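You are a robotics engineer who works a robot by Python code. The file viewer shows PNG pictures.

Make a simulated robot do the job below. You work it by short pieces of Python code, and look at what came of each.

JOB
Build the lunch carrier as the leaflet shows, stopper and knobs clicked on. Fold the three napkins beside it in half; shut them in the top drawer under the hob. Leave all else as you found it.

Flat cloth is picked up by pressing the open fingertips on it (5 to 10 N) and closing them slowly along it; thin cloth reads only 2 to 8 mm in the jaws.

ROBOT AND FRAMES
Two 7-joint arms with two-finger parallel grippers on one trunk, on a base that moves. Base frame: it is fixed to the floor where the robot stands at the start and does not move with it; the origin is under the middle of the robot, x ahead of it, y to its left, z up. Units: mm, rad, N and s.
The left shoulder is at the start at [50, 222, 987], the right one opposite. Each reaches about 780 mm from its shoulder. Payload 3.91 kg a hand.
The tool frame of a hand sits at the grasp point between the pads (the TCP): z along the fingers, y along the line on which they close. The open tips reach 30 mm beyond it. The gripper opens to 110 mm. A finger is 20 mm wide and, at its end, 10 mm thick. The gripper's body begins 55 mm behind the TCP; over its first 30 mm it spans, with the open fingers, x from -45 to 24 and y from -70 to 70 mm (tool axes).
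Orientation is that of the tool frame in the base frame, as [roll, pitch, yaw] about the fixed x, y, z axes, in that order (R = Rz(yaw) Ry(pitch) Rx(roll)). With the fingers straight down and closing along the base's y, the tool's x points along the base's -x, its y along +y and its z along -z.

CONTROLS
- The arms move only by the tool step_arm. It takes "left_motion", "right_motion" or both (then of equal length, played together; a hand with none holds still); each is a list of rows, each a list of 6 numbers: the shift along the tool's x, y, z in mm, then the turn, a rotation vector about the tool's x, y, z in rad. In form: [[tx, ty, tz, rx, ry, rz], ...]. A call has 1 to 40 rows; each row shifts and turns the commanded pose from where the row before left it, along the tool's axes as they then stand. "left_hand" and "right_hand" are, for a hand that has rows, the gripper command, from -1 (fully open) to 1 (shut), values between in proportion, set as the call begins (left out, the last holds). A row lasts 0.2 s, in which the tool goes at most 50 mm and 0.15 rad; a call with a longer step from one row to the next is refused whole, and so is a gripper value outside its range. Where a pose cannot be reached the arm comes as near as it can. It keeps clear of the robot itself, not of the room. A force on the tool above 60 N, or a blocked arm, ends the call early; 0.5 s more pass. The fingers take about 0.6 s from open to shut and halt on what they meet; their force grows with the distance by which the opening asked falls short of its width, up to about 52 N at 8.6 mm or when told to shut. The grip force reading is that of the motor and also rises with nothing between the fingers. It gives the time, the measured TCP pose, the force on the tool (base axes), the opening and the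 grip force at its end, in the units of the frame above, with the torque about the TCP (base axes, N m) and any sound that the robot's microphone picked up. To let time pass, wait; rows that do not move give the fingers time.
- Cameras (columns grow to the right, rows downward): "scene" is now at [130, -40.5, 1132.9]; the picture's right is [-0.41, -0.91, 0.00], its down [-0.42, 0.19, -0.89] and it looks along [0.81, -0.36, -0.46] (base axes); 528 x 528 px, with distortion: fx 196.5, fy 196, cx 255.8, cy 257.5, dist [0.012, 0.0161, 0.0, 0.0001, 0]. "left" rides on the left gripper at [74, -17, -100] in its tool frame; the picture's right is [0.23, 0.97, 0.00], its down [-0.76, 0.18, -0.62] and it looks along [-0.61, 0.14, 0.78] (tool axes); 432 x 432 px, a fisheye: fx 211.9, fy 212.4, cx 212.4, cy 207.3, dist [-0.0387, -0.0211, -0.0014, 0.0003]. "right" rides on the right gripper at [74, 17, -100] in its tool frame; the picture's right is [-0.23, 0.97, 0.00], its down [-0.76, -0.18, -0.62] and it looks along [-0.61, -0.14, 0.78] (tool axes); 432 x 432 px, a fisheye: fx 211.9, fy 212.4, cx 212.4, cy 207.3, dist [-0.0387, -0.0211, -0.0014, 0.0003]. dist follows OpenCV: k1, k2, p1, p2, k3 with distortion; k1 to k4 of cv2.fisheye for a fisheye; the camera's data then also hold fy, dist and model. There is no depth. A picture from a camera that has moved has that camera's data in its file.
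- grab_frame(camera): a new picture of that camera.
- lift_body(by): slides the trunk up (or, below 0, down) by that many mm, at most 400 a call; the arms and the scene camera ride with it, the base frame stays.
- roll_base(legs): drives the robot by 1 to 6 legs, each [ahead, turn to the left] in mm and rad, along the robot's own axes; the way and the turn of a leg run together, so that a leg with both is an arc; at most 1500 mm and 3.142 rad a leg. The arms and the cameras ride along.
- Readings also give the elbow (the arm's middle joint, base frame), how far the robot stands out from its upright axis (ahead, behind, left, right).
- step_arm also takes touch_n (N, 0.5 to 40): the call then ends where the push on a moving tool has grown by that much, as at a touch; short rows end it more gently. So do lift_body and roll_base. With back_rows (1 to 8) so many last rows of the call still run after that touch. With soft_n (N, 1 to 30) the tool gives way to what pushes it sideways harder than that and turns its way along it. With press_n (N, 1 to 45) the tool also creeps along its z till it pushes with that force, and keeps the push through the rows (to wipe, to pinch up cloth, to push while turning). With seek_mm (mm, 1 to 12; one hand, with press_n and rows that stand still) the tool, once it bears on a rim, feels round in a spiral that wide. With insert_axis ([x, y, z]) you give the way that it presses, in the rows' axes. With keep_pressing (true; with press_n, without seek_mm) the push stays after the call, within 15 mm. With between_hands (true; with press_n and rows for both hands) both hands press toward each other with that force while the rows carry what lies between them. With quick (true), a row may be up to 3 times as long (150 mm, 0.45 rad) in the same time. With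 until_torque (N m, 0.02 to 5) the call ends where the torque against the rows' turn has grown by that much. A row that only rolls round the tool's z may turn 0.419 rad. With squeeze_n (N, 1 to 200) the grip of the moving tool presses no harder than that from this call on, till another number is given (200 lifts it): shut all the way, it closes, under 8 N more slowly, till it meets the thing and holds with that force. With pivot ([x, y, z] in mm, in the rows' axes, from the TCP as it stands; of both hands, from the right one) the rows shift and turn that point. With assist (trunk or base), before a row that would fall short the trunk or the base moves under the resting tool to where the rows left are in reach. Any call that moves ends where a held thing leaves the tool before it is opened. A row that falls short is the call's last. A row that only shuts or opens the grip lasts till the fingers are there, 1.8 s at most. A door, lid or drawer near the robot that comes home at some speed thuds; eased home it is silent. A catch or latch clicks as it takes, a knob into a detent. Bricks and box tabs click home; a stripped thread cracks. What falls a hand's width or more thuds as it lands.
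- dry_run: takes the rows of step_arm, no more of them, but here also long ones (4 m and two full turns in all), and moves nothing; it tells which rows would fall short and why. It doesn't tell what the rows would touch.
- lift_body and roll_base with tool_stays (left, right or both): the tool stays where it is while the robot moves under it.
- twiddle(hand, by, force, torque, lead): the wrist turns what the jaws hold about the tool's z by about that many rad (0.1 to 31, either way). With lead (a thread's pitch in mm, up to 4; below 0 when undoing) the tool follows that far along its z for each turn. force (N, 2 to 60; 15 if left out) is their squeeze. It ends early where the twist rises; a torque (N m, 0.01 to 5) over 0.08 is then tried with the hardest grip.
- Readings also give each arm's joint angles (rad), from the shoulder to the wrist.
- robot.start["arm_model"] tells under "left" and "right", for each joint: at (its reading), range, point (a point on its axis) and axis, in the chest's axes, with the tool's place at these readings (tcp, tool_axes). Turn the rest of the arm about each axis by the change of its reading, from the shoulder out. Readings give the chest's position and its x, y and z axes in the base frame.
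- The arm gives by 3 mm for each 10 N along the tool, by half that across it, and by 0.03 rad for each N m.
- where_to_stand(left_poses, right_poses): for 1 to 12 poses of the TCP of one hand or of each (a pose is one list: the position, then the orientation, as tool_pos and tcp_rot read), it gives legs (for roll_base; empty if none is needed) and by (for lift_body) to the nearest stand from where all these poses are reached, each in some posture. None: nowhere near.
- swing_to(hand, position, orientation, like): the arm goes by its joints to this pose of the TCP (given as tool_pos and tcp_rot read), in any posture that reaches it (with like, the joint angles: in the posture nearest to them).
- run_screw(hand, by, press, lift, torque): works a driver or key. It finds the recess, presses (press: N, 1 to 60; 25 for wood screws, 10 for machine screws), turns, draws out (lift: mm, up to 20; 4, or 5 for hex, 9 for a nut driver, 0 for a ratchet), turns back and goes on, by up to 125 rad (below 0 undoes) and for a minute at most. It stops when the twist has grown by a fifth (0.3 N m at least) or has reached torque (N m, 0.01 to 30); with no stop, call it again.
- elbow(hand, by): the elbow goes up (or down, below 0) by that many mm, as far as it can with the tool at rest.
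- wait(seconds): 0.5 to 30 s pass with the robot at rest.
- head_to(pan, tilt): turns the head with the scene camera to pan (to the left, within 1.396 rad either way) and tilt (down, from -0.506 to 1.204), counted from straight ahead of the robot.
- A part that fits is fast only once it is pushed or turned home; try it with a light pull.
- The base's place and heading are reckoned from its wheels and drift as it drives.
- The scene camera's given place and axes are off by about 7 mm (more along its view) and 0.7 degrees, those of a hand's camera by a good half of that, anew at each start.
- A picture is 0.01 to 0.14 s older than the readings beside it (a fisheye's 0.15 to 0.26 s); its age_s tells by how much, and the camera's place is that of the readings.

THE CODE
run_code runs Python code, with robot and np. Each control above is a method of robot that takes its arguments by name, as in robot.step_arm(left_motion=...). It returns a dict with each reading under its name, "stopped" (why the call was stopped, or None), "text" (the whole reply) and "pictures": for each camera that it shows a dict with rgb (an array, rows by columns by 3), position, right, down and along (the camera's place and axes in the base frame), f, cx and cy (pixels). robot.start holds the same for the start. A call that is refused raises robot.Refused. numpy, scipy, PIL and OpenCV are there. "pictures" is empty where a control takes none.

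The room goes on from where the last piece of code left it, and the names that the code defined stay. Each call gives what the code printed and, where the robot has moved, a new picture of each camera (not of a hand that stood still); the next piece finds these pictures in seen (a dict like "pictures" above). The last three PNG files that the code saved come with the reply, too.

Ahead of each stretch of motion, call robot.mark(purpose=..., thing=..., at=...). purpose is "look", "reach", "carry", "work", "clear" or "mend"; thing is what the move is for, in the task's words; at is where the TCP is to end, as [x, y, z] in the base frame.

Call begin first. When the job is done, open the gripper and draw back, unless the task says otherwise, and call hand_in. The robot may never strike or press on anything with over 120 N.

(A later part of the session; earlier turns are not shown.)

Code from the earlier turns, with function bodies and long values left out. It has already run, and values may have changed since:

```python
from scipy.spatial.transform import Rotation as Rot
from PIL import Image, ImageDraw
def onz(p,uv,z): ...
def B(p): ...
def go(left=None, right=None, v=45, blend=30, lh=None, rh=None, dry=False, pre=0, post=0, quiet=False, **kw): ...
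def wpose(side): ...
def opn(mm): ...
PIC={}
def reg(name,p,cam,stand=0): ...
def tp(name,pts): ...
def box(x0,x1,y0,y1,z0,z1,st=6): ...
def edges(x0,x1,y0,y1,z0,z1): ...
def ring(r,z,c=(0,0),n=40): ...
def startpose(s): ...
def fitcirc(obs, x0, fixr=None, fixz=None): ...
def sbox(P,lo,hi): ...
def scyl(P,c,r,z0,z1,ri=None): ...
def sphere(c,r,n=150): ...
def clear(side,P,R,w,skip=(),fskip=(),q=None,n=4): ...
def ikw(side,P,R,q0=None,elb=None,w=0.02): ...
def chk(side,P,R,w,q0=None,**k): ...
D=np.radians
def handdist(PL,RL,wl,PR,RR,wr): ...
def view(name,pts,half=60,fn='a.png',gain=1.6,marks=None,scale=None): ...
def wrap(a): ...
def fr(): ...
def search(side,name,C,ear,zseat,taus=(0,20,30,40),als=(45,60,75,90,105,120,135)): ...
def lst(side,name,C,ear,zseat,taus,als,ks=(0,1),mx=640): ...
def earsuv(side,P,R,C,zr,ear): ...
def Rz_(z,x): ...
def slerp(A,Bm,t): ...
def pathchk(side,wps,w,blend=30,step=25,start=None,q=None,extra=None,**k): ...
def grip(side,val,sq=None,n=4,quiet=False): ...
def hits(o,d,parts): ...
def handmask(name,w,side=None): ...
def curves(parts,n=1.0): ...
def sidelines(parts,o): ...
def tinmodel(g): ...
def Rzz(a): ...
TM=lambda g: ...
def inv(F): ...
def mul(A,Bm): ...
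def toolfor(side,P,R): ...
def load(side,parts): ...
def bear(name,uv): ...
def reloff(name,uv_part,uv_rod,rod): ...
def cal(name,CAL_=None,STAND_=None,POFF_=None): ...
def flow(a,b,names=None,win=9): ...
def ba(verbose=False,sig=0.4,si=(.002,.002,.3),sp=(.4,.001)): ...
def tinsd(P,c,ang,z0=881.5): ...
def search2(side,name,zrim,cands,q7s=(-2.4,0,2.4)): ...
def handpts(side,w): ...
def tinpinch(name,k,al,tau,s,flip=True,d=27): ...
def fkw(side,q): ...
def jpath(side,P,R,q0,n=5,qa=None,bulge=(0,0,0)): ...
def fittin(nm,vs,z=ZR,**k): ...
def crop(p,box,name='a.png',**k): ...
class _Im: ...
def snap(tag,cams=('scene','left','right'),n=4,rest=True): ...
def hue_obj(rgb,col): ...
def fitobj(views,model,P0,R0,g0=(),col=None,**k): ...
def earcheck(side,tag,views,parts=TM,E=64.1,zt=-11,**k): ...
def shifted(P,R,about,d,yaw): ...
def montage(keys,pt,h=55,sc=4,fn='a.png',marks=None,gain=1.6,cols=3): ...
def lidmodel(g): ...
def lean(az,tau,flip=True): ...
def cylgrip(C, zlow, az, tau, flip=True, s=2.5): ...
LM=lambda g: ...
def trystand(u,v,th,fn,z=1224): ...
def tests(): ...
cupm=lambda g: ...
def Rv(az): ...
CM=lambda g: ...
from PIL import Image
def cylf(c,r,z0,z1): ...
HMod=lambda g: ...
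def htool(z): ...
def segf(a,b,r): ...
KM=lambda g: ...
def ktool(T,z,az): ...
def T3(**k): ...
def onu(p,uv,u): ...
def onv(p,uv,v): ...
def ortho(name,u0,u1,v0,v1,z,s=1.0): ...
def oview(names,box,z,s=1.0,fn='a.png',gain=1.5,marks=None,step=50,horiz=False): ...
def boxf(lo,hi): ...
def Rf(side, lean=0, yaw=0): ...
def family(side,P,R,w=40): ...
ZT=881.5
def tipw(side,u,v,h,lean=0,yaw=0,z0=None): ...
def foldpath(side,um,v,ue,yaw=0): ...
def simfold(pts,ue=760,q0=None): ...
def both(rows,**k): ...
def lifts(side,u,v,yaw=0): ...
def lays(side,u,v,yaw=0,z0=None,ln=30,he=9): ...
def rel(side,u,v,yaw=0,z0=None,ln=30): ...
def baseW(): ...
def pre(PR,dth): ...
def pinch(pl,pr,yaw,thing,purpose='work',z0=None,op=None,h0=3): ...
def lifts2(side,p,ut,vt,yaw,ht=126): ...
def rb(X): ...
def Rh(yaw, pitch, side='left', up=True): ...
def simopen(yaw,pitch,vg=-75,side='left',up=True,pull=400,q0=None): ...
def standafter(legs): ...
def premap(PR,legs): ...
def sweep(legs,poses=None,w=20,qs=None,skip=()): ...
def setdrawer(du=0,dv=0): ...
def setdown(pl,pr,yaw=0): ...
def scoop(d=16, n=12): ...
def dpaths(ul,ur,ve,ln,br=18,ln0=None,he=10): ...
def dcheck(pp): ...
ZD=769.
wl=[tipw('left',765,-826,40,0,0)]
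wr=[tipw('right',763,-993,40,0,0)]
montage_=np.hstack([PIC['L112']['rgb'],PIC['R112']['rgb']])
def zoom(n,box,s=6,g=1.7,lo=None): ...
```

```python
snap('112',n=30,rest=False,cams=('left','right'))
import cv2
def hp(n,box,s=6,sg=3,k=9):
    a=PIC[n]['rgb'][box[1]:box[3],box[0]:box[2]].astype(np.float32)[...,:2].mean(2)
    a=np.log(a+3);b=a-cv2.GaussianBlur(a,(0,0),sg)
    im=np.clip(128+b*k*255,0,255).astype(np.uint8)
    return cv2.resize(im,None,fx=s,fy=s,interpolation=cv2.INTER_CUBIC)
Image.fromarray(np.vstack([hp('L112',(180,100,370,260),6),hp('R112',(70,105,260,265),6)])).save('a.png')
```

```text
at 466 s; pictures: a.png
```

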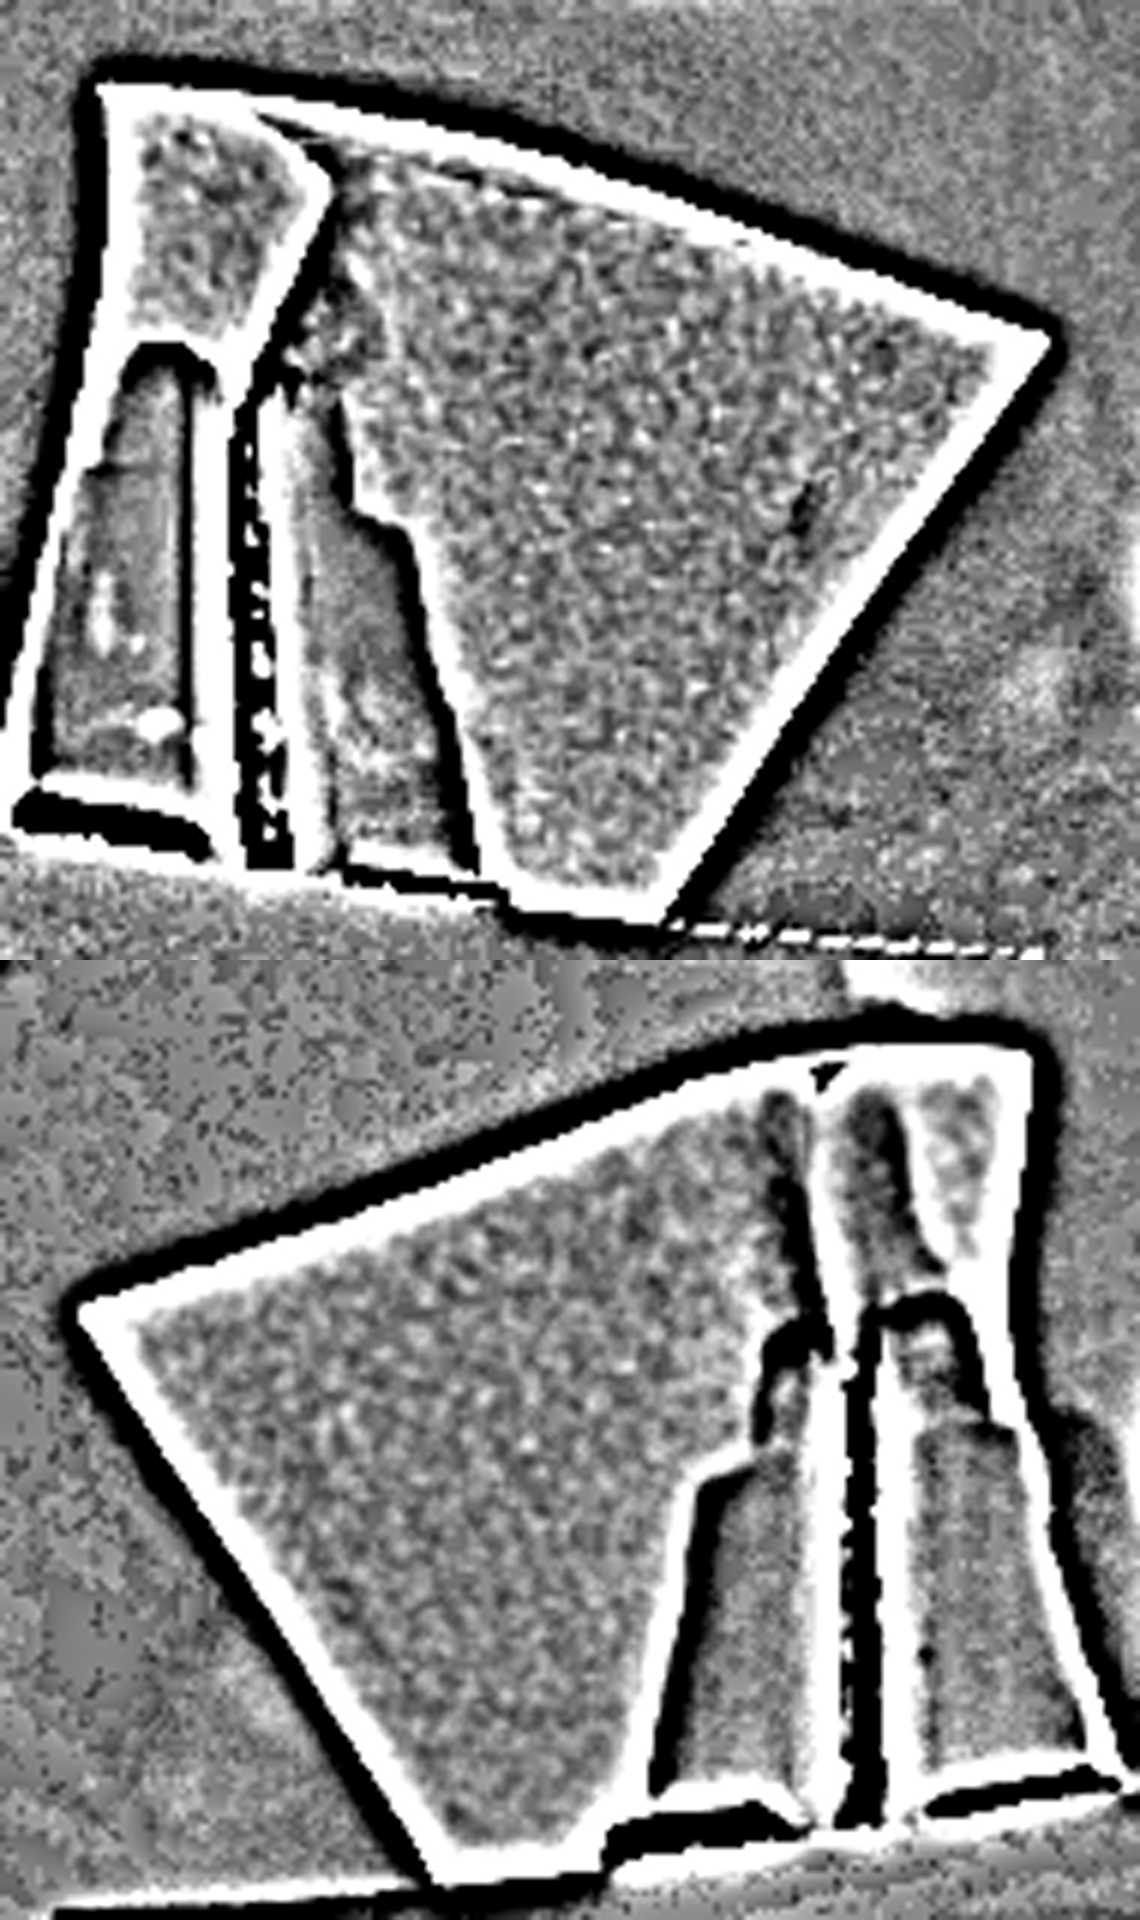

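```python
def cloth_hp(n,box,z,s=4,sg=25,k=14,sm=2.0,thr=None,ch=(0,1)):
    a=ortho(n,*box,z,s).astype(np.float32)
    g=np.log(a[...,list(ch)].mean(2)+3)
    return a,g
def hpo(names,box,z,test,s=4,sg=20,k=12,sm=1.5,fn='a.png',horiz=True,er=7):
    ims=[]
    for n in names:
        a=ortho(n,*box,z,s).astype(np.float32);m=test(a).astype(np.uint8)
        m=cv2.erode(cv2.morphologyEx(m,cv2.MORPH_CLOSE,np.ones((5,5),np.uint8)),np.ones((er,er),np.uint8)).astype(np.float32)
        g=np.log(a[...,:2].mean(2)+3)
        nb=lambda sg:cv2.GaussianBlur(g*m,(0,0),sg)/(cv2.GaussianBlur(m,(0,0),sg)+1e-6)
        b=nb(sm)-nb(sg);im=np.where(m>0,np.clip(128+b*k*255,0,255),40).astype(np.uint8)
        im=Image.fromarray(im).convert('RGB');d=ImageDraw.Draw(im);u0,u1,v0,v1=box
        for u in range(int(np.ceil(u0/20))*20,int(u1),20): d.text((1,(u1-u)*s-5),str(u),fill='yellow');d.line([(26,(u1-u)*s),(34,(u1-u)*s)],fill='cyan')
        for v in range(int(np.ceil(v0/50))*50,int(v1),50): d.text(((v1-v)*s-12,1),str(v),fill='yellow')
        ims.append(np.array(im))
    Image.fromarray(np.hstack(ims) if horiz else np.vstack(ims)).save(fn)
isy=lambda a:(a[...,0]>a[...,2]*1.7)&(a[...,0]>35)
hpo(['L112','R112'],(725,880,-1050,-770),ZT+2,isy,s=4,horiz=False,sm=2.5,k=16)
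```

```text
at 466 s; pictures: a.png
```

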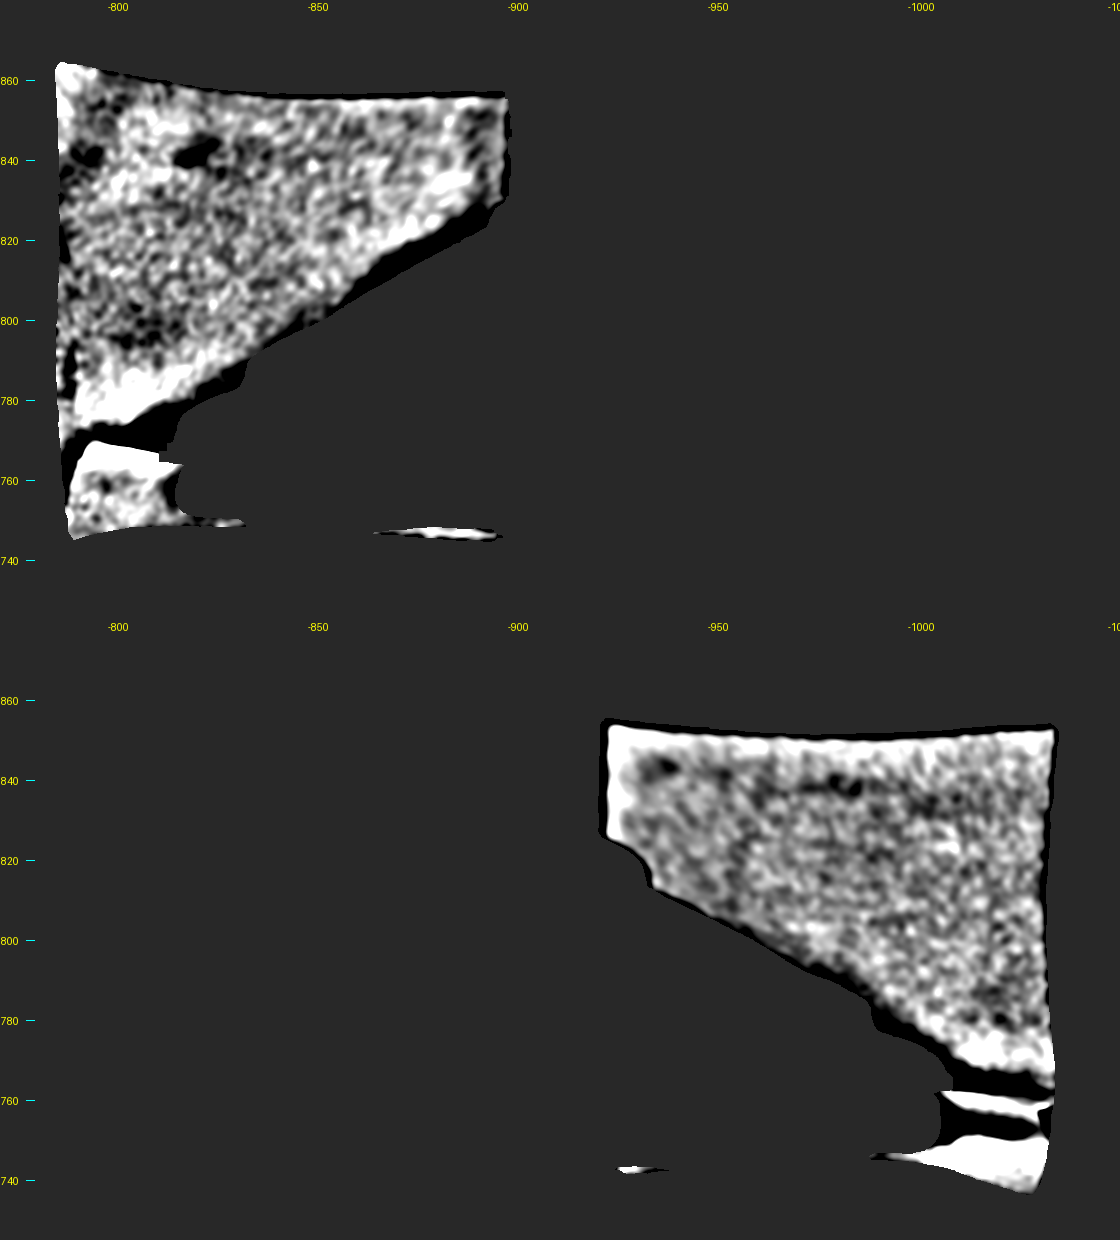

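```python
pl,_=wpose('left');pr,_=wpose('right');SP=np.linalg.norm(pl-pr);print(SP)
legs=[[0,2.19]]
HT=ZT+186-ZD
tgt={'left':tipw('left',343,-281,HT,0,90,ZD),'right':tipw('right',343+SP-1,-281,HT,0,90,ZD)}
pre={s:premap(tgt[s],legs) for s in tgt}
print({s:pre[s][0].round() for s in pre})
def blendpose(P0,R0,P1,R1,f,z):
    rv=Rot.from_matrix(R0.T@R1).as_rotvec();P=P0+(P1-P0)*f;P[2]=z
    return P,R0@Rot.from_rotvec(rv*f).as_matrix()
def rigid_lift(pre,prof):
    # the two hands keep their spacing: midpoint and bearing are interpolated
    (pl,Rl),(pr,Rr)=wpose('left'),wpose('right');m0=(pl+pr)/2;m1=(pre['left'][0]+pre['right'][0])/2
    d0=pl-pr;d1=pre['left'][0]-pre['right'][0];a0=np.arctan2(d0[1],d0[0]);a1=np.arctan2(d1[1],d1[0]);da=(a1-a0+np.pi)%(2*np.pi)-np.pi
    L0,L1=np.hypot(*d0[:2]),np.hypot(*d1[:2]);out={'left':[],'right':[]}
    for f,g in prof:
        m=m0+(m1-m0)*f;z=m0[2]+(m1[2]-m0[2])*g;a=a0+da*f;L=L0+(L1-L0)*f
        for s,sg,R0 in (('left',1,Rl),('right',-1,Rr)):
            P=m+sg*L/2*np.array([np.cos(a),np.sin(a),0]);P[2]=z
            out[s].append((P,blendpose(P.copy(),R0,P.copy(),pre[s][1],f,z)[1]))
    return out
LP=rigid_lift(pre,[(0,.15),(.02,.45),(.12,.7),(.35,.88),(.65,.97),(1,1)])
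qs={s:pathchk(s,LP[s],3,skip=()) for s in LP}
go(left=LP['left'],right=LP['right'],v=25,blend=15,dry=True)
sweep(legs,pre,3,qs)
```

```text
167.35937380379983
{'left': array([ 751., -731., 1098.]), 'right': array([ 655., -867., 1098.])}
left len 308 ikerr 0 qend [ 1.94  0.62 -1.73  2.16  1.86 -1.45 -0.05] limit margin [1.02 0.66 0.55 0.36 1.   0.55 2.51] elb [ 889. -479. 1315.] 
    [((-0.6, 0.0), ('fing', 'table')), ((82.6, 0.0), ('elbow', 'leaflet')), ((84.1, 0.0), ('body', 'table')), ((99.7, 0.16), ('elbow', 'shelf')), ((108.1, 0.08), ('fore', 'leaflet'))]
right len 315 ikerr 0 qend [ 1.59  0.53 -1.37  2.1   1.7  -1.74 -0.01] limit margin [1.37 0.85 1.   0.41 1.16 0.26 1.78] elb [  472. -1085.  1236.] 
    [((-0.9, 0.0), ('fing', 'table')), ((84.0, 0.0), ('body', 'table')), ((115.3, 0.0), ('cam', 'table')), ((135.0, 0.32), ('body', 'leaflet')), ((139.7, 0.0), ('wrist', 'leaflet'))]
dry 14 every row is in reach
end [ 431. -611.    0.] 1.545 corner 319.0 [((61.0, 8), ('right', 'elbow', 'leaflet')), ((71.0, 8), ('right', 'elbow', 'shelf')), ((82.0, 8), ('right', 'fore', 'leaflet')), ((93.0, 8), ('right', 'fore', 'shelf')), ((106.0, 0), ('left', 'elbow', 'shelf')), ((115.0, 0), ('left', 'elbow', 'leaflet'))]
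at 466 s; pictures: scene
```

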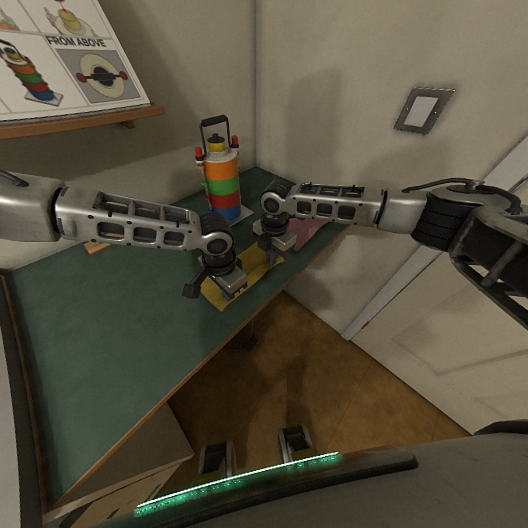

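```python
robot.mark(purpose='carry',thing='yellow napkin',at=list(B([343,-165,ZD+40])))
go(left=LP['left'],right=LP['right'],v=22,blend=15,lh=1,rh=1,squeeze_n=25)
snap('113')
def gam(a,g=1.7): return (255*(a/255.)**(1/g)).astype(np.uint8)
def two(tag,fn='b.png',box=(60,60,372,300),s=3):
    m=np.hstack([PIC[c+tag]['rgb'][box[1]:box[3],box[0]:box[2]] for c in 'LR'])
    Image.fromarray(gam(m)).resize((m.shape[1]*s,m.shape[0]*s),Image.LANCZOS).save(fn)
two('113')
crop(PIC['S113'],(130,220,370,400),'a.png',gain=1.6,scale=4)
```

```text
t 469.4 stopped: None | base [150.2, -732.7, -1.057] chest [152.6, -733.2, 1225.4] out [390.0, 290.0, 440.0, 420.0]
  left W [ 752.5 -730.2 1095.2] z [ 0.003 -0.005 -1.   ] y [ 0.813 -0.582  0.006] F [ 0.7 -1.4  0.4] T [ 0.14  0.07 -0.22] w 2.0 g 27.1 elb [ 891. -478. 1315.] q [1.948, 0.623, -1.742, 2.168, 1.848, -1.445, -0.049]
  right W [ 655.  -866.5 1092.9] z [ 0.001  0.001 -1.   ] y [-0.815  0.58  -0.   ] F [ 1.2 -3.1 -0.6] T [ 0.43 -0.06  0.1 ] w 2.0 g 29.9 elb [  473. -1085.  1230.] q [1.573, 0.531, -1.363, 2.112, 1.681, -1.745, -0.003]
  >> left joints allow a turn about the tool's z of: [2.967, -3.665]
  >> right joints allow a turn about the tool's z of: [2.967, -2.967]
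at 471 s; pictures: scene, right, left, b.png, a.png
```

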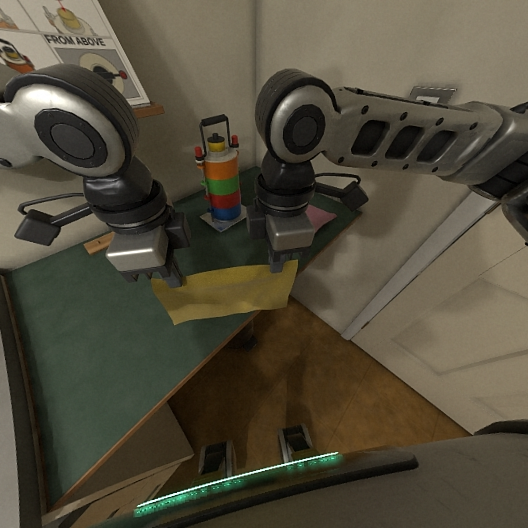

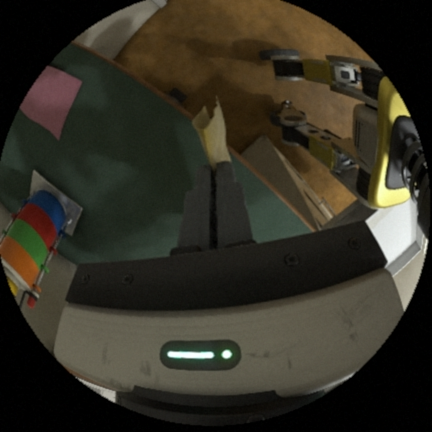

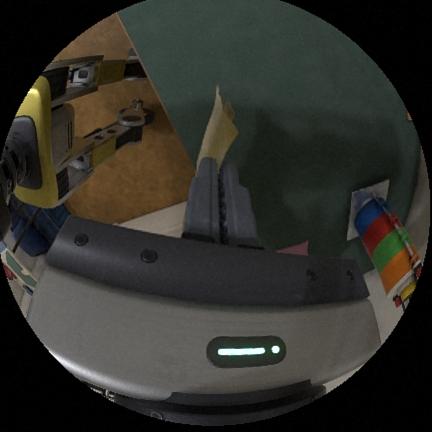

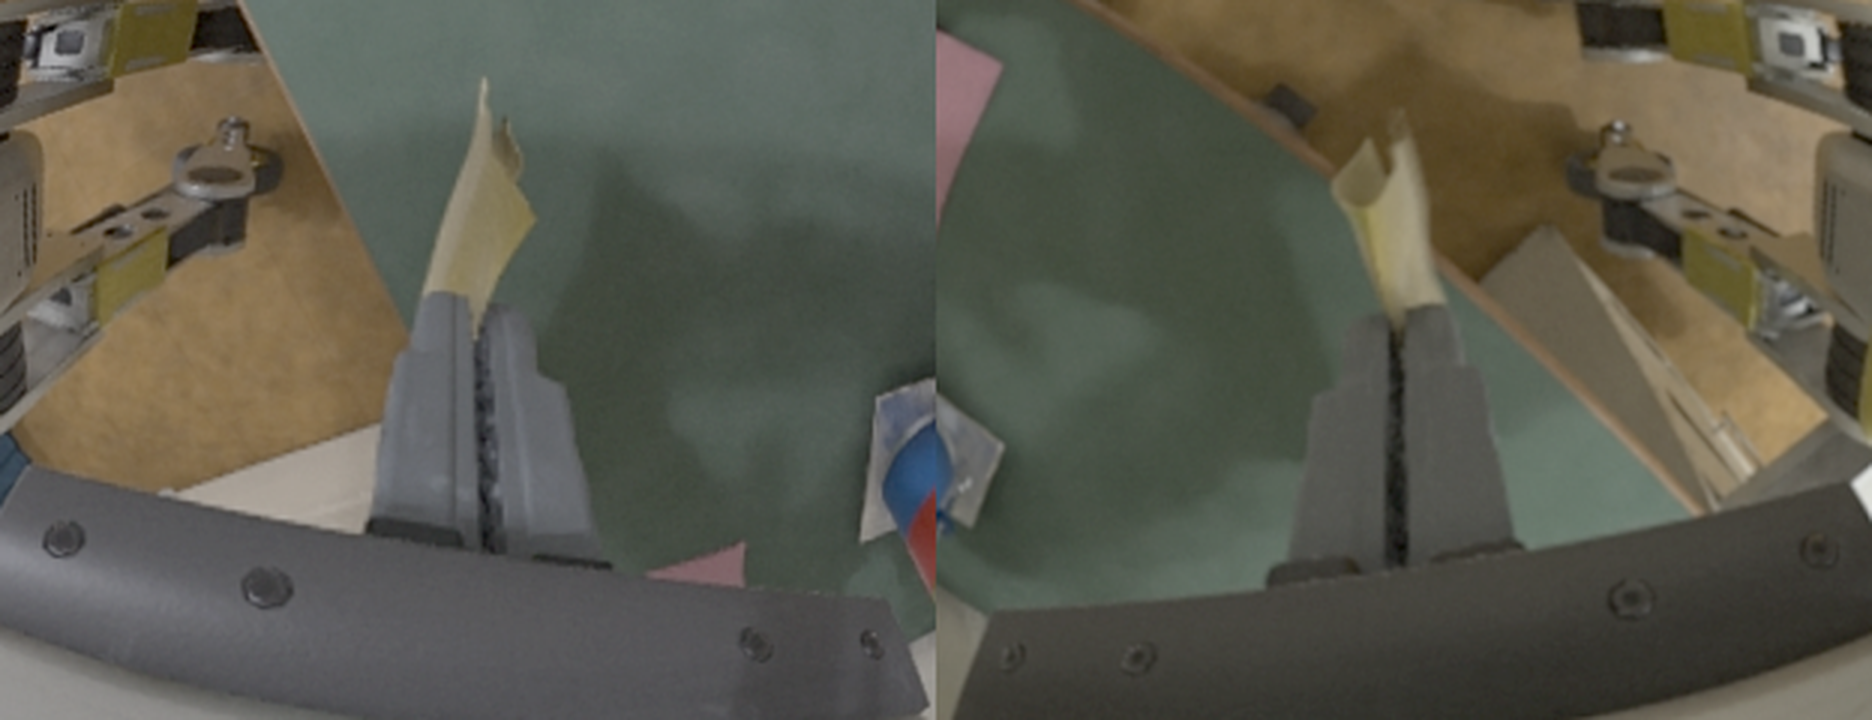

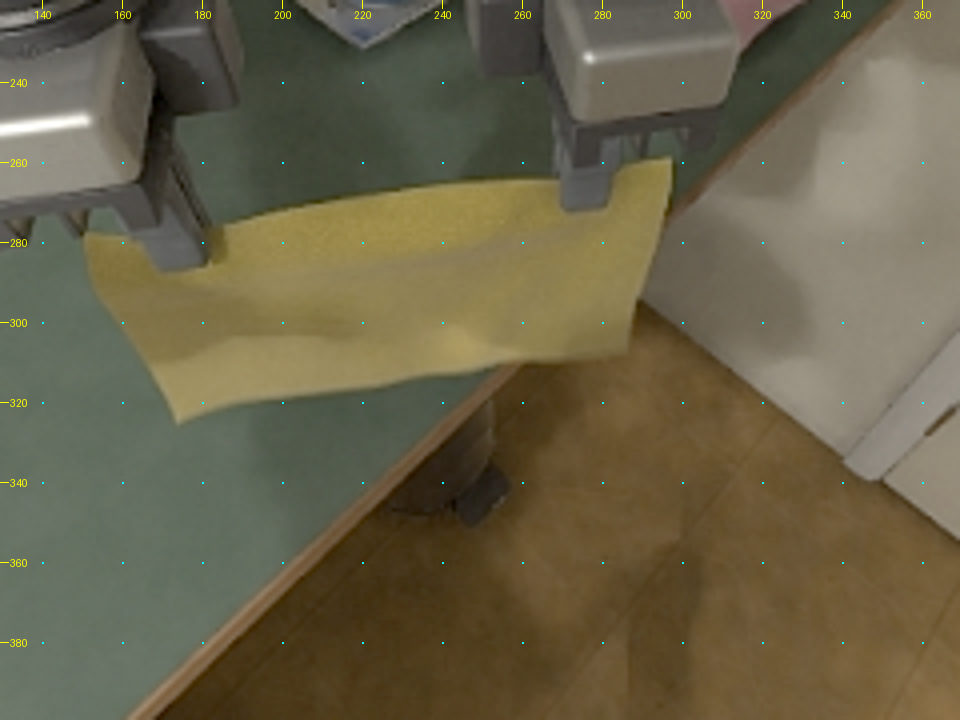

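```python
for s,c,lg,sh,ap,Sl,Sa in (('left','L113',(221.3,86),(228.3,99.3),(238.3,132.7),(173.7,325),(150.5,277.7)),('right','R113',(214,96.7),(204.7,106),(192.3,122.7),(286.5,308),(297,259))):
    P,R=wpose(s);tip=P+30*R[:,2]
    for nm,a,b in (('long',lg,Sl),('apex',ap,Sa)):
        X=T3(**{c:a,'S113':b});Xp=X[0] if isinstance(X,tuple) else X
        print(s,nm,X,'tool',((Xp-tip)@R).round(1))
    p=cal(c)
    for z in (70,84,100,115): print('  short if',z,((onz(p,sh,tip[2]-z)-tip)@R).round(1))
Image.fromarray(np.hstack([zoom('L113',(190,70,260,175),9),zoom('R113',(175,75,245,180),9)])).save('a.png')
```

```text
left long (array([ 778.235, -691.365,  917.202]), [2.2, 1.5]) tool [ 47.1  -2.7 147.7]
left apex (array([ 777.318, -704.536, 1079.212]), [0.6, 0.2]) tool [ 35.5   5.1 -14.3]
  short if 70 [41.   3.8 69.9]
  short if 84 [38.9  5.4 84. ]
  short if 100 [ 36.5   7.2 100. ]
  short if 115 [ 34.3   8.9 115. ]
right long (array([ 627.896, -890.25 ,  917.449]), [2.1, 1.2]) tool [ 35.    8.7 145.5]
right apex (array([ 633.987, -904.699, 1072.418]), [1.4, 0.5]) tool [43.  -4.4 -9.5]
  short if 70 [37.1 -1.3 69.9]
  short if 84 [34.6 -2.5 83.9]
  short if 100 [31.6 -3.8 99.9]
  short if 115 [ 28.9  -5.1 114.9]
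at 471 s; pictures: a.png
```

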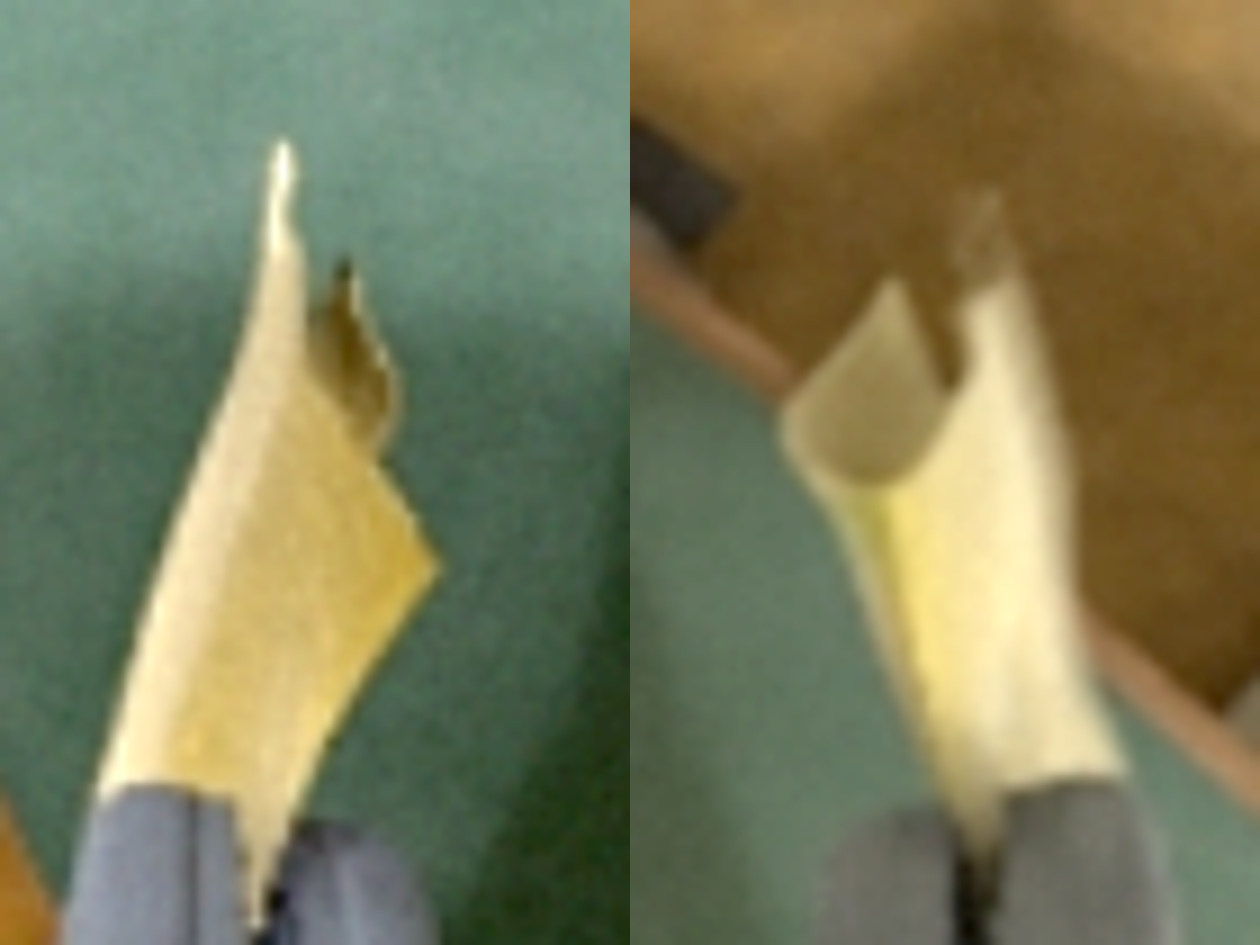

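```python
import time
def simlay(paths,cs,mus,mucs,L=18.,N=15,ap=5,form='lap',dt=3e-4,nfr=8,T=None):
    # paths: list of arrays (t,x,h,lean); node 0 = short (far) edge
    Bn=len(paths);g=9810.;cs=np.array(cs,float);mus=np.array(mus,float)[:,None];mucs=np.array(mucs,float)[:,None,None]
    T=T or max(p[-1,0] for p in paths);ns=int(T/dt);ts=np.arange(ns+1)*dt
    PX=np.array([[np.interp(ts,p[:,0],p[:,j]) for j in (1,2,3)] for p in paths])
    def kin(i):
        x,h,l=PX[:,0,i],PX[:,1,i],np.radians(PX[:,2,i]);d=np.stack([np.sin(l),-np.cos(l)],1);n=np.stack([np.cos(l),np.sin(l)],1);c=np.stack([x,h],1)
        return np.stack([c+.9*n,c-L*d,c-.9*n],1)
    X=np.zeros((Bn,N,2));K=kin(0);X[:,ap-1:ap+2]=K
    for i in range(ap-2,-1,-1): X[:,i]=X[:,i+1]+[0.2,-L]
    for i in range(ap+2,N): X[:,i]=X[:,i-1]+[-0.2,-L]
    V=np.zeros_like(X);m=np.ones(N);m[0]=m[-1]=.5;kb=(cs**3*g/L**4)[:,None,None]
    I,J=np.meshgrid(np.arange(N),np.arange(N-1),indexing='ij');ok=(I!=J)&(I!=J+1);fr=[];ks=6e5;kc=2.5e5;th=1.5
    for it in range(ns):
        F=np.zeros_like(X);F[...,1]-=g*m;F-=V*m[:,None]*6
        E=X[:,1:]-X[:,:-1];ln=np.sqrt((E**2).sum(2));U=E/ln[...,None];dv=((V[:,1:]-V[:,:-1])*U).sum(2)
        f=(ks*(ln-L)+200*dv)[...,None]*U;F[:,:-1]+=f;F[:,1:]-=f
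        if form=='lap': Q=kb*(E[:,1:]-E[:,:-1]);F[:,:-2]-=Q;F[:,1:-1]+=2*Q;F[:,2:]-=Q
        else:
            a=np.arctan2(U[:,:-1,0]*U[:,1:,1]-U[:,:-1,1]*U[:,1:,0],(U[:,:-1]*U[:,1:]).sum(2));M=(kb[...,0]*L*a)[...,None];Nn=np.stack([-U[...,1],U[...,0]],2)
            F[:,2:]-=M*Nn[:,1:];F[:,1:-1]+=M*Nn[:,1:]+M*Nn[:,:-1];F[:,:-2]-=M*Nn[:,:-1]
        pen=np.maximum(0,.75-X[...,1]);Nf=np.maximum(0,kc*pen-200*V[...,1]*(pen>0));F[...,1]+=Nf
        F[...,0]-=np.sign(V[...,0])*np.minimum(mus*Nf,np.abs(V[...,0])*m/dt*.8)
        Dd=X[:,:,None]-X[:,None,:-1];t=np.clip((Dd*U[:,None]).sum(3)/ln[:,None],0,1);Cv=Dd-t[...,None]*E[:,None];ds=np.sqrt((Cv**2).sum(3))+1e-9
        b,i,j=np.nonzero((ds<th)&ok)
        if len(b):
            tt=t[b,i,j][:,None];n=Cv[b,i,j]/ds[b,i,j][:,None];rv=V[b,i]-(1-tt)*V[b,j]-tt*V[b,j+1];vn=(rv*n).sum(1);tg=np.stack([-n[:,1],n[:,0]],1);vt=(rv*tg).sum(1)
            Nn=np.maximum(0,kc*.5*(th-ds[b,i,j])-60*vn);ff=Nn[:,None]*n-(np.sign(vt)*np.minimum(mucs[b,0,0]*Nn,np.abs(vt)/dt*.12))[:,None]*tg
            np.add.at(F,(b,i),ff);np.add.at(F,(b,j),-(1-tt)*ff);np.add.at(F,(b,j+1),-tt*ff)
        V+=F/m[:,None]*dt;K=kin(it+1);V[:,ap-1:ap+2]=(K-X[:,ap-1:ap+2])/dt;X+=V*dt
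        if it%(ns//nfr)==0 or it==ns-1: fr.append(X.copy())
    return np.array(fr)
def drawsim(fr,labels,fn='a.png',cols=4,s=1.7):
    Bn=fr.shape[1];w,h=int(230*s),int(175*s);im=Image.new('RGB',(w*cols,h*((Bn+cols-1)//cols)),'white');d=ImageDraw.Draw(im)
    for b in range(Bn):
        ox,oy=(b%cols)*w+170*s,(b//cols+1)*h-6
        for k in range(1,len(fr)):
            c=int(215*(1-k/(len(fr)-1)));d.line([(ox+x*s,oy-y*s) for x,y in fr[k,b]],fill=(c,c,255) if k<len(fr)-1 else 'red',width=1 if k<len(fr)-1 else 2)
        d.text((ox-165*s,oy-h+10),labels[b]+' mis %.0f'%(fr[-1,b,-1,0]-fr[-1,b,0,0]),fill='black')
    im.save(fn)
def mkp(pts,v=110):
    pts=np.array(pts,float);t=np.r_[0,np.cumsum(np.hypot(*np.diff(pts[:,:2],axis=0).T))/v]
    p=np.c_[t+.2,pts];return np.vstack([np.r_[0,pts[0]],p,np.r_[p[-1,0]+.3,pts[-1]]])
P1=mkp([(4,148,10),(-36,106,10),(-36,96,10),(6,78,15),(2,70,15),(-36,38,20),(-62,10,25),(-66,4,25)])
cases=[(c,mu) for mu in (.35,.8) for c in (8,11,14,18)]
t0=time.time();fa=simlay([P1]*8,[c for c,m_ in cases],[m_ for c,m_ in cases],[.6]*8,nfr=10);print(time.time()-t0)
drawsim(fa,['c%d mu%.2f'%k for k in cases])
```

```text
2.106135368347168
at 471 s; pictures: a.png
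```

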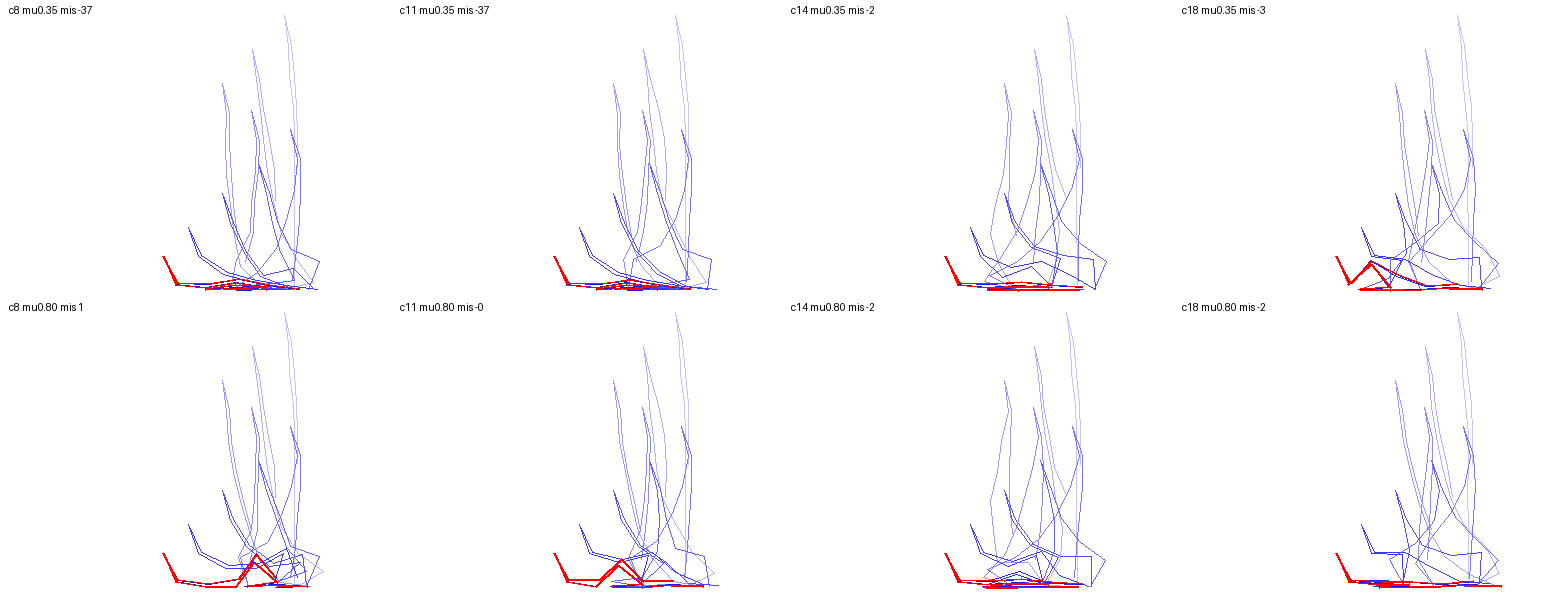

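```python
def revlay(c,yaw,ln,sp):
    d=Rzz(D(yaw))@np.array([1.,0,0]);n=Rzz(D(yaw))@np.array([0,1.,0]);out={}
    for s,sg in (('left',1),('right',-1)):
        p=np.array([c[0],c[1],0])+sg*sp/2*n
        T=lambda a,h,l:tipw(s,p[0]+a*d[0],p[1]+a*d[1],h,l,yaw)
        out[s]=([T(-160,166,0),T(-148,148,0),T(-125,130,-.15*ln),T(-95,100,-.3*ln),T(-62,63,-.55*ln),T(-30,30,-.8*ln),T(-10,13,-ln),T(0,9,-ln)],[T(6,11,-ln),T(20,14,-ln),T(22,36,-.6*ln),T(-12,42,0)])
    return out
for c,yaw,ln in (((880,-850),-12,18),((885,-830),-18,18)):
    RP=revlay(c,yaw,ln,SP-1);print(c,yaw,[RP[s][0][0][0].round() for s in RP],[RP[s][0][-1][0].round() for s in RP])
    for s in RP:
        q=pathchk(s,RP[s][0],3,step=10,blend=10,skip=('table',));pathchk(s,RP[s][1],42,step=6,blend=6,start=RP[s][0][-1],q=q,skip=('table',))
    go(left=sum(RP['left'],[]),right=sum(RP['right'],[]),dry=True,v=30,blend=6)
P2=mkp([(-150,150,0),(-125,130,-3),(-95,100,-5),(-62,63,-10),(-30,30,-14),(-10,11,-18),(0,6,-18)],70);P2[:,1]-=0
fa=simlay([P2]*8,[c for c,m_ in cases],[m_ for c,m_ in cases],[m_ for c,m_ in cases],nfr=10);drawsim(fa,['c%d mu%.2f'%k for k in cases])
```

```text
(880, -850) -12 [array([ 741., -735., 1078.]), array([ 706., -898., 1078.])] [array([ 906., -771.,  919.]), array([ 872., -933.,  919.])]
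left len 373 ikerr 0 qend [ 1.5   0.51 -1.88  1.27  1.91 -1.35 -0.47] limit margin [1.02 0.91 0.65 0.34 0.95 0.56 2.54] elb [ 898. -520. 1199.] 
    [((53.2, 0.94), ('elbow', 'leaflet')), ((53.3, 0.99), ('fore', 'leaflet')), ((63.2, 0.86), ('wrist', 'leaflet')), ((74.2, 0.8), ('elbow', 'shelf')), ((99.0, 0.67), ('fore', 'shelf'))]
left len 128 ikerr 0 qend [ 1.66  0.59 -1.97  1.68  1.61 -1.22 -0.07] limit margin [1.3  0.89 0.6  0.83 0.94 0.63 2.48] elb [ 903. -495. 1241.] 
    [((46.6, 0.47), ('fore', 'leaflet')), ((50.6, 0.52), ('wrist', 'leaflet')), ((54.2, 0.28), ('elbow', 'leaflet')), ((63.7, 0.47), ('wrist', 'shelf')), ((72.4, 0.23), ('fore', 'shelf'))]
right len 372 ikerr 20.2 qend [ 1.35 -0.35 -1.59  0.14  1.5  -1.64 -1.5 ] limit margin [1.39 0.05 0.98 0.1  1.18 0.26 1.5 ] elb [ 626. -880. 1165.] 
    [((37.3, 1.0), ('wrist', 'carrier')), ((39.9, 1.0), ('wrist', 'lid')), ((40.4, 1.0), ('wrist', 'orange')), ((48.7, 1.0), ('body', 'carrier')), ((74.3, 0.91), ('wrist', 'leaflet'))]
right len 128 ikerr 31.6 qend [ 1.39  0.08 -1.55  1.04  1.41 -1.49 -1.05] limit margin [1.57 0.04 0.97 0.1  1.36 0.36 1.5 ] elb [ 572. -999. 1171.] 
    [((21.8, 0.19), ('wrist', 'carrier')), ((24.5, 0.19), ('wrist', 'lid')), ((25.6, 0.19), ('wrist', 'orange')), ((32.5, 0.19), ('body', 'carrier')), ((41.9, 0.42), ('body', 'green'))]
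dry 18 right hand would fall short: row 13, 14 (row 13: the arm is stretched; short by 20.0 mm and 0.035 rad; another posture of the arm reaches the last pose; with assist the robot looks for a place from which the rows are in reach)
(885, -830) -18 [array([ 759., -701., 1078.]), array([ 707., -860., 1078.])] [array([ 920., -754.,  919.]), array([ 868., -912.,  919.])]
left len 338 ikerr 0 qend [ 1.5   0.54 -1.89  1.26  1.9  -1.38 -0.6 ] limit margin [1.02 0.94 0.65 0.26 0.96 0.56 2.4 ] elb [ 900. -512. 1200.] 
    [((50.8, 0.98), ('fore', 'leaflet')), ((51.5, 0.95), ('elbow', 'leaflet')), ((59.0, 0.83), ('wrist', 'leaflet')), ((73.0, 0.77), ('elbow', 'shelf')), ((78.7, 1.0), ('fore', 'shelf'))]
left len 128 ikerr 0 qend [ 1.66  0.66 -1.96  1.7   1.6  -1.23 -0.22] limit margin [1.31 0.91 0.61 0.81 0.95 0.6  2.34] elb [ 904. -475. 1239.] 
    [((43.6, 0.52), ('fore', 'leaflet')), ((48.9, 0.56), ('wrist', 'leaflet')), ((53.4, 0.28), ('elbow', 'leaflet')), ((55.9, 0.47), ('wrist', 'shelf')), ((64.1, 0.33), ('fore', 'shelf'))]
right len 338 ikerr 14.4 qend [ 1.34 -0.38 -1.59  0.14  1.54 -1.65 -1.38] limit margin [1.39 0.02 0.97 0.1  1.18 0.26 1.62] elb [ 627. -873. 1164.] 
    [((51.3, 1.0), ('wrist', 'carrier')), ((54.2, 1.0), ('wrist', 'lid')), ((54.4, 1.0), ('wrist', 'orange')), ((63.3, 1.0), ('body', 'carrier')), ((76.4, 0.92), ('wrist', 'leaflet'))]
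right len 128 ikerr 25.8 qend [ 1.43  0.07 -1.64  1.09  1.48 -1.44 -0.86] limit margin [1.53 0.02 0.93 0.1  1.29 0.36 1.62] elb [ 577. -996. 1183.] 
    [((35.8, 0.19), ('wrist', 'carrier')), ((38.4, 0.19), ('wrist', 'lid')), ((38.9, 0.19), ('wrist', 'orange')), ((46.4, 0.19), ('body', 'carrier')), ((56.2, 0.42), ('body', 'green'))]
dry 17 right hand would fall short: row 12, 13 (row 12: the arm is stretched; short by 15.0 mm and 0.017 rad; another posture of the arm reaches the last pose; with assist the robot looks for a place from which the rows are in reach)
at 471 s; pictures: scene, a.png
```

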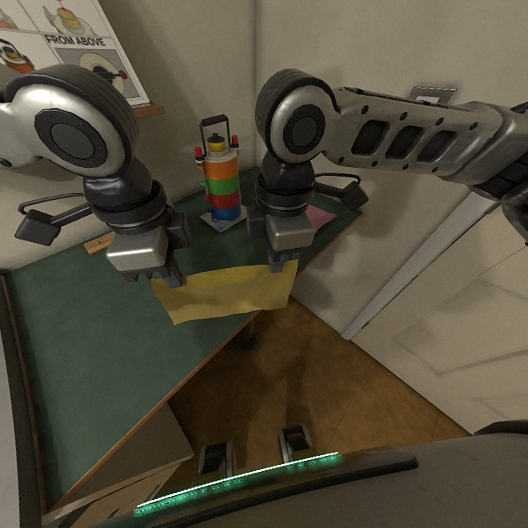

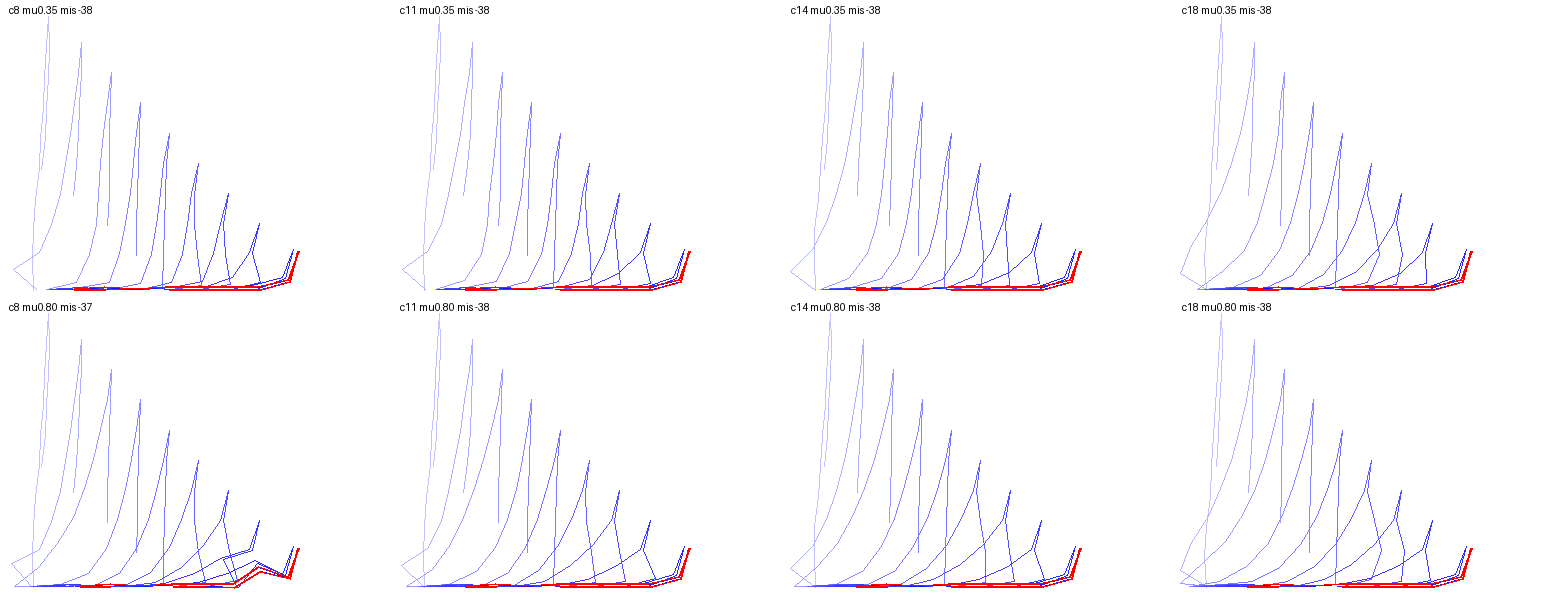

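```python
def revlay(c,yaw,ln,sp):
    d=Rzz(D(yaw))@np.array([1.,0,0]);n=Rzz(D(yaw))@np.array([0,1.,0]);out={}
    for s,sg in (('left',1),('right',-1)):
        p=np.array([c[0],c[1],0])+sg*sp/2*n
        T=lambda a,h,l:tipw(s,p[0]+a*d[0],p[1]+a*d[1],h,l,yaw)
        out[s]=([T(-186,164,0),T(-168,151,0),T(-142,137,0),T(-112,110,0),T(-86,84,-.2*ln),T(-58,65,-.4*ln),T(-30,33,-.8*ln),T(-10,13,-ln),T(0,9,-ln)],[T(8,10,-ln),T(22,12,-.6*ln),T(24,34,0),T(-12,42,0)])
    return out
for c,yaw,ln in (((880,-830),-10,8),((885,-815),-12,10)):
    RP=revlay(c,yaw,ln,SP-1);print(c,yaw,[RP[s][0][0][0].round() for s in RP],[RP[s][0][-1][0].round() for s in RP])
    for s in RP:
        q=pathchk(s,RP[s][0],3,step=10,blend=10,skip=('table',));pathchk(s,RP[s][1],42,step=6,blend=6,start=RP[s][0][-1],q=q,skip=('table',))
    go(left=sum(RP['left'],[]),right=sum(RP['right'],[]),dry=True,v=30,blend=6)
P2=mkp([(-196,170,0),(-186,164,0),(-168,151,0),(-142,137,0),(-112,110,0),(-86,84,-2),(-58,65,-4),(-30,33,-8),(-10,11,-10),(0,6,-10)],80);P2[:,2]-=3
fa=simlay([P2]*8,[c for c,m_ in cases],[m_ for c,m_ in cases],[m_ for c,m_ in cases],nfr=10);drawsim(fa-[-30,0],['c%d mu%.2f'%k for k in cases])
```

```text
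(880, -830) -10 [array([ 711., -716., 1076.]), array([ 682., -880., 1076.])] [array([ 899., -749.,  920.]), array([ 870., -913.,  920.])]
left len 399 ikerr 0 qend [ 1.58  0.62 -1.97  1.55  1.73 -1.21 -0.23] limit margin [1.   0.97 0.59 0.22 1.02 0.56 2.46] elb [ 904. -487. 1219.] 
    [((55.2, 1.0), ('elbow', 'leaflet')), ((58.0, 0.98), ('fore', 'leaflet')), ((70.4, 0.93), ('wrist', 'leaflet')), ((73.2, 0.88), ('elbow', 'shelf')), ((98.3, 0.75), ('fore', 'shelf'))]
left len 94 ikerr 0 qend [ 1.68  0.65 -1.99  1.76  1.6  -1.21 -0.02] limit margin [1.28 1.02 0.57 0.75 1.13 0.8  2.74] elb [ 904. -477. 1245.] 
    [((54.0, 0.32), ('fore', 'leaflet')), ((55.2, 0.0), ('elbow', 'leaflet')), ((61.6, 0.57), ('wrist', 'leaflet')), ((73.5, 0.51), ('elbow', 'shelf'))]
right len 399 ikerr 0 qend [ 1.34 -0.2  -1.56  0.53  1.45 -1.54 -1.31] limit margin [1.39 0.2  1.   0.4  1.18 0.26 1.7 ] elb [ 612. -924. 1160.] 
    [((77.1, 1.0), ('body', 'carrier')), ((80.2, 1.0), ('body', 'green')), ((80.3, 0.95), ('wrist', 'leaflet')), ((80.6, 1.0), ('body', 'red')), ((86.2, 0.98), ('fore', 'leaflet'))]
right len 94 ikerr 0 qend [ 1.39  0.05 -1.56  1.04  1.41 -1.48 -1.04] limit margin [1.58 0.11 1.   0.29 1.41 0.47 1.6 ] elb [ 578. -991. 1172.] 
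    [((65.6, 0.32), ('body', 'carrier')), ((67.3, 0.32), ('fing', 'plate')), ((68.7, 0.32), ('body', 'green')), ((69.7, 0.32), ('body', 'red')), ((70.9, 0.57), ('wrist', 'leaflet'))]
dry 18 every row is in reach
(885, -815) -12 [array([ 720., -695., 1076.]), array([ 686., -858., 1076.])] [array([ 907., -735.,  920.]), array([ 873., -897.,  920.])]
left len 390 ikerr 0 qend [ 1.57  0.66 -1.96  1.53  1.76 -1.23 -0.33] limit margin [1.   1.02 0.6  0.17 1.02 0.56 2.52] elb [ 904. -477. 1216.] 
    [((53.6, 1.0), ('elbow', 'leaflet')), ((54.9, 1.0), ('fore', 'leaflet')), ((66.9, 0.9), ('wrist', 'leaflet')), ((72.7, 0.9), ('elbow', 'shelf')), ((98.6, 0.72), ('fore', 'shelf'))]
left len 106 ikerr 0 qend [ 1.68  0.71 -1.99  1.78  1.58 -1.21 -0.09] limit margin [1.28 1.05 0.57 0.73 1.1  0.77 2.65] elb [ 904. -461. 1244.] 
    [((51.4, 0.4), ('fore', 'leaflet')), ((53.6, 0.0), ('elbow', 'leaflet')), ((57.6, 0.62), ('wrist', 'leaflet')), ((72.8, 0.51), ('elbow', 'shelf'))]
right len 389 ikerr 0 qend [ 1.34 -0.3  -1.57  0.36  1.47 -1.56 -1.33] limit margin [1.39 0.1  0.99 0.33 1.18 0.26 1.67] elb [ 622. -895. 1162.] 
    [((77.3, 0.95), ('wrist', 'leaflet')), ((82.4, 1.0), ('body', 'carrier')), ((82.9, 1.0), ('wrist', 'carrier')), ((84.0, 0.95), ('fore', 'leaflet')), ((84.6, 1.0), ('body', 'plate'))]
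right len 106 ikerr 2.5 qend [ 1.4   0.02 -1.58  1.05  1.43 -1.48 -0.97] limit margin [1.57 0.02 0.99 0.17 1.39 0.45 1.59] elb [ 583. -984. 1174.] 
    [((70.5, 0.62), ('wrist', 'leaflet')), ((72.1, 0.34), ('fing', 'plate')), ((72.4, 0.28), ('body', 'carrier')), ((73.8, 0.62), ('fore', 'leaflet')), ((75.5, 0.28), ('body', 'green'))]
dry 18 every row is in reach
at 471 s; pictures: scene, a.png
```

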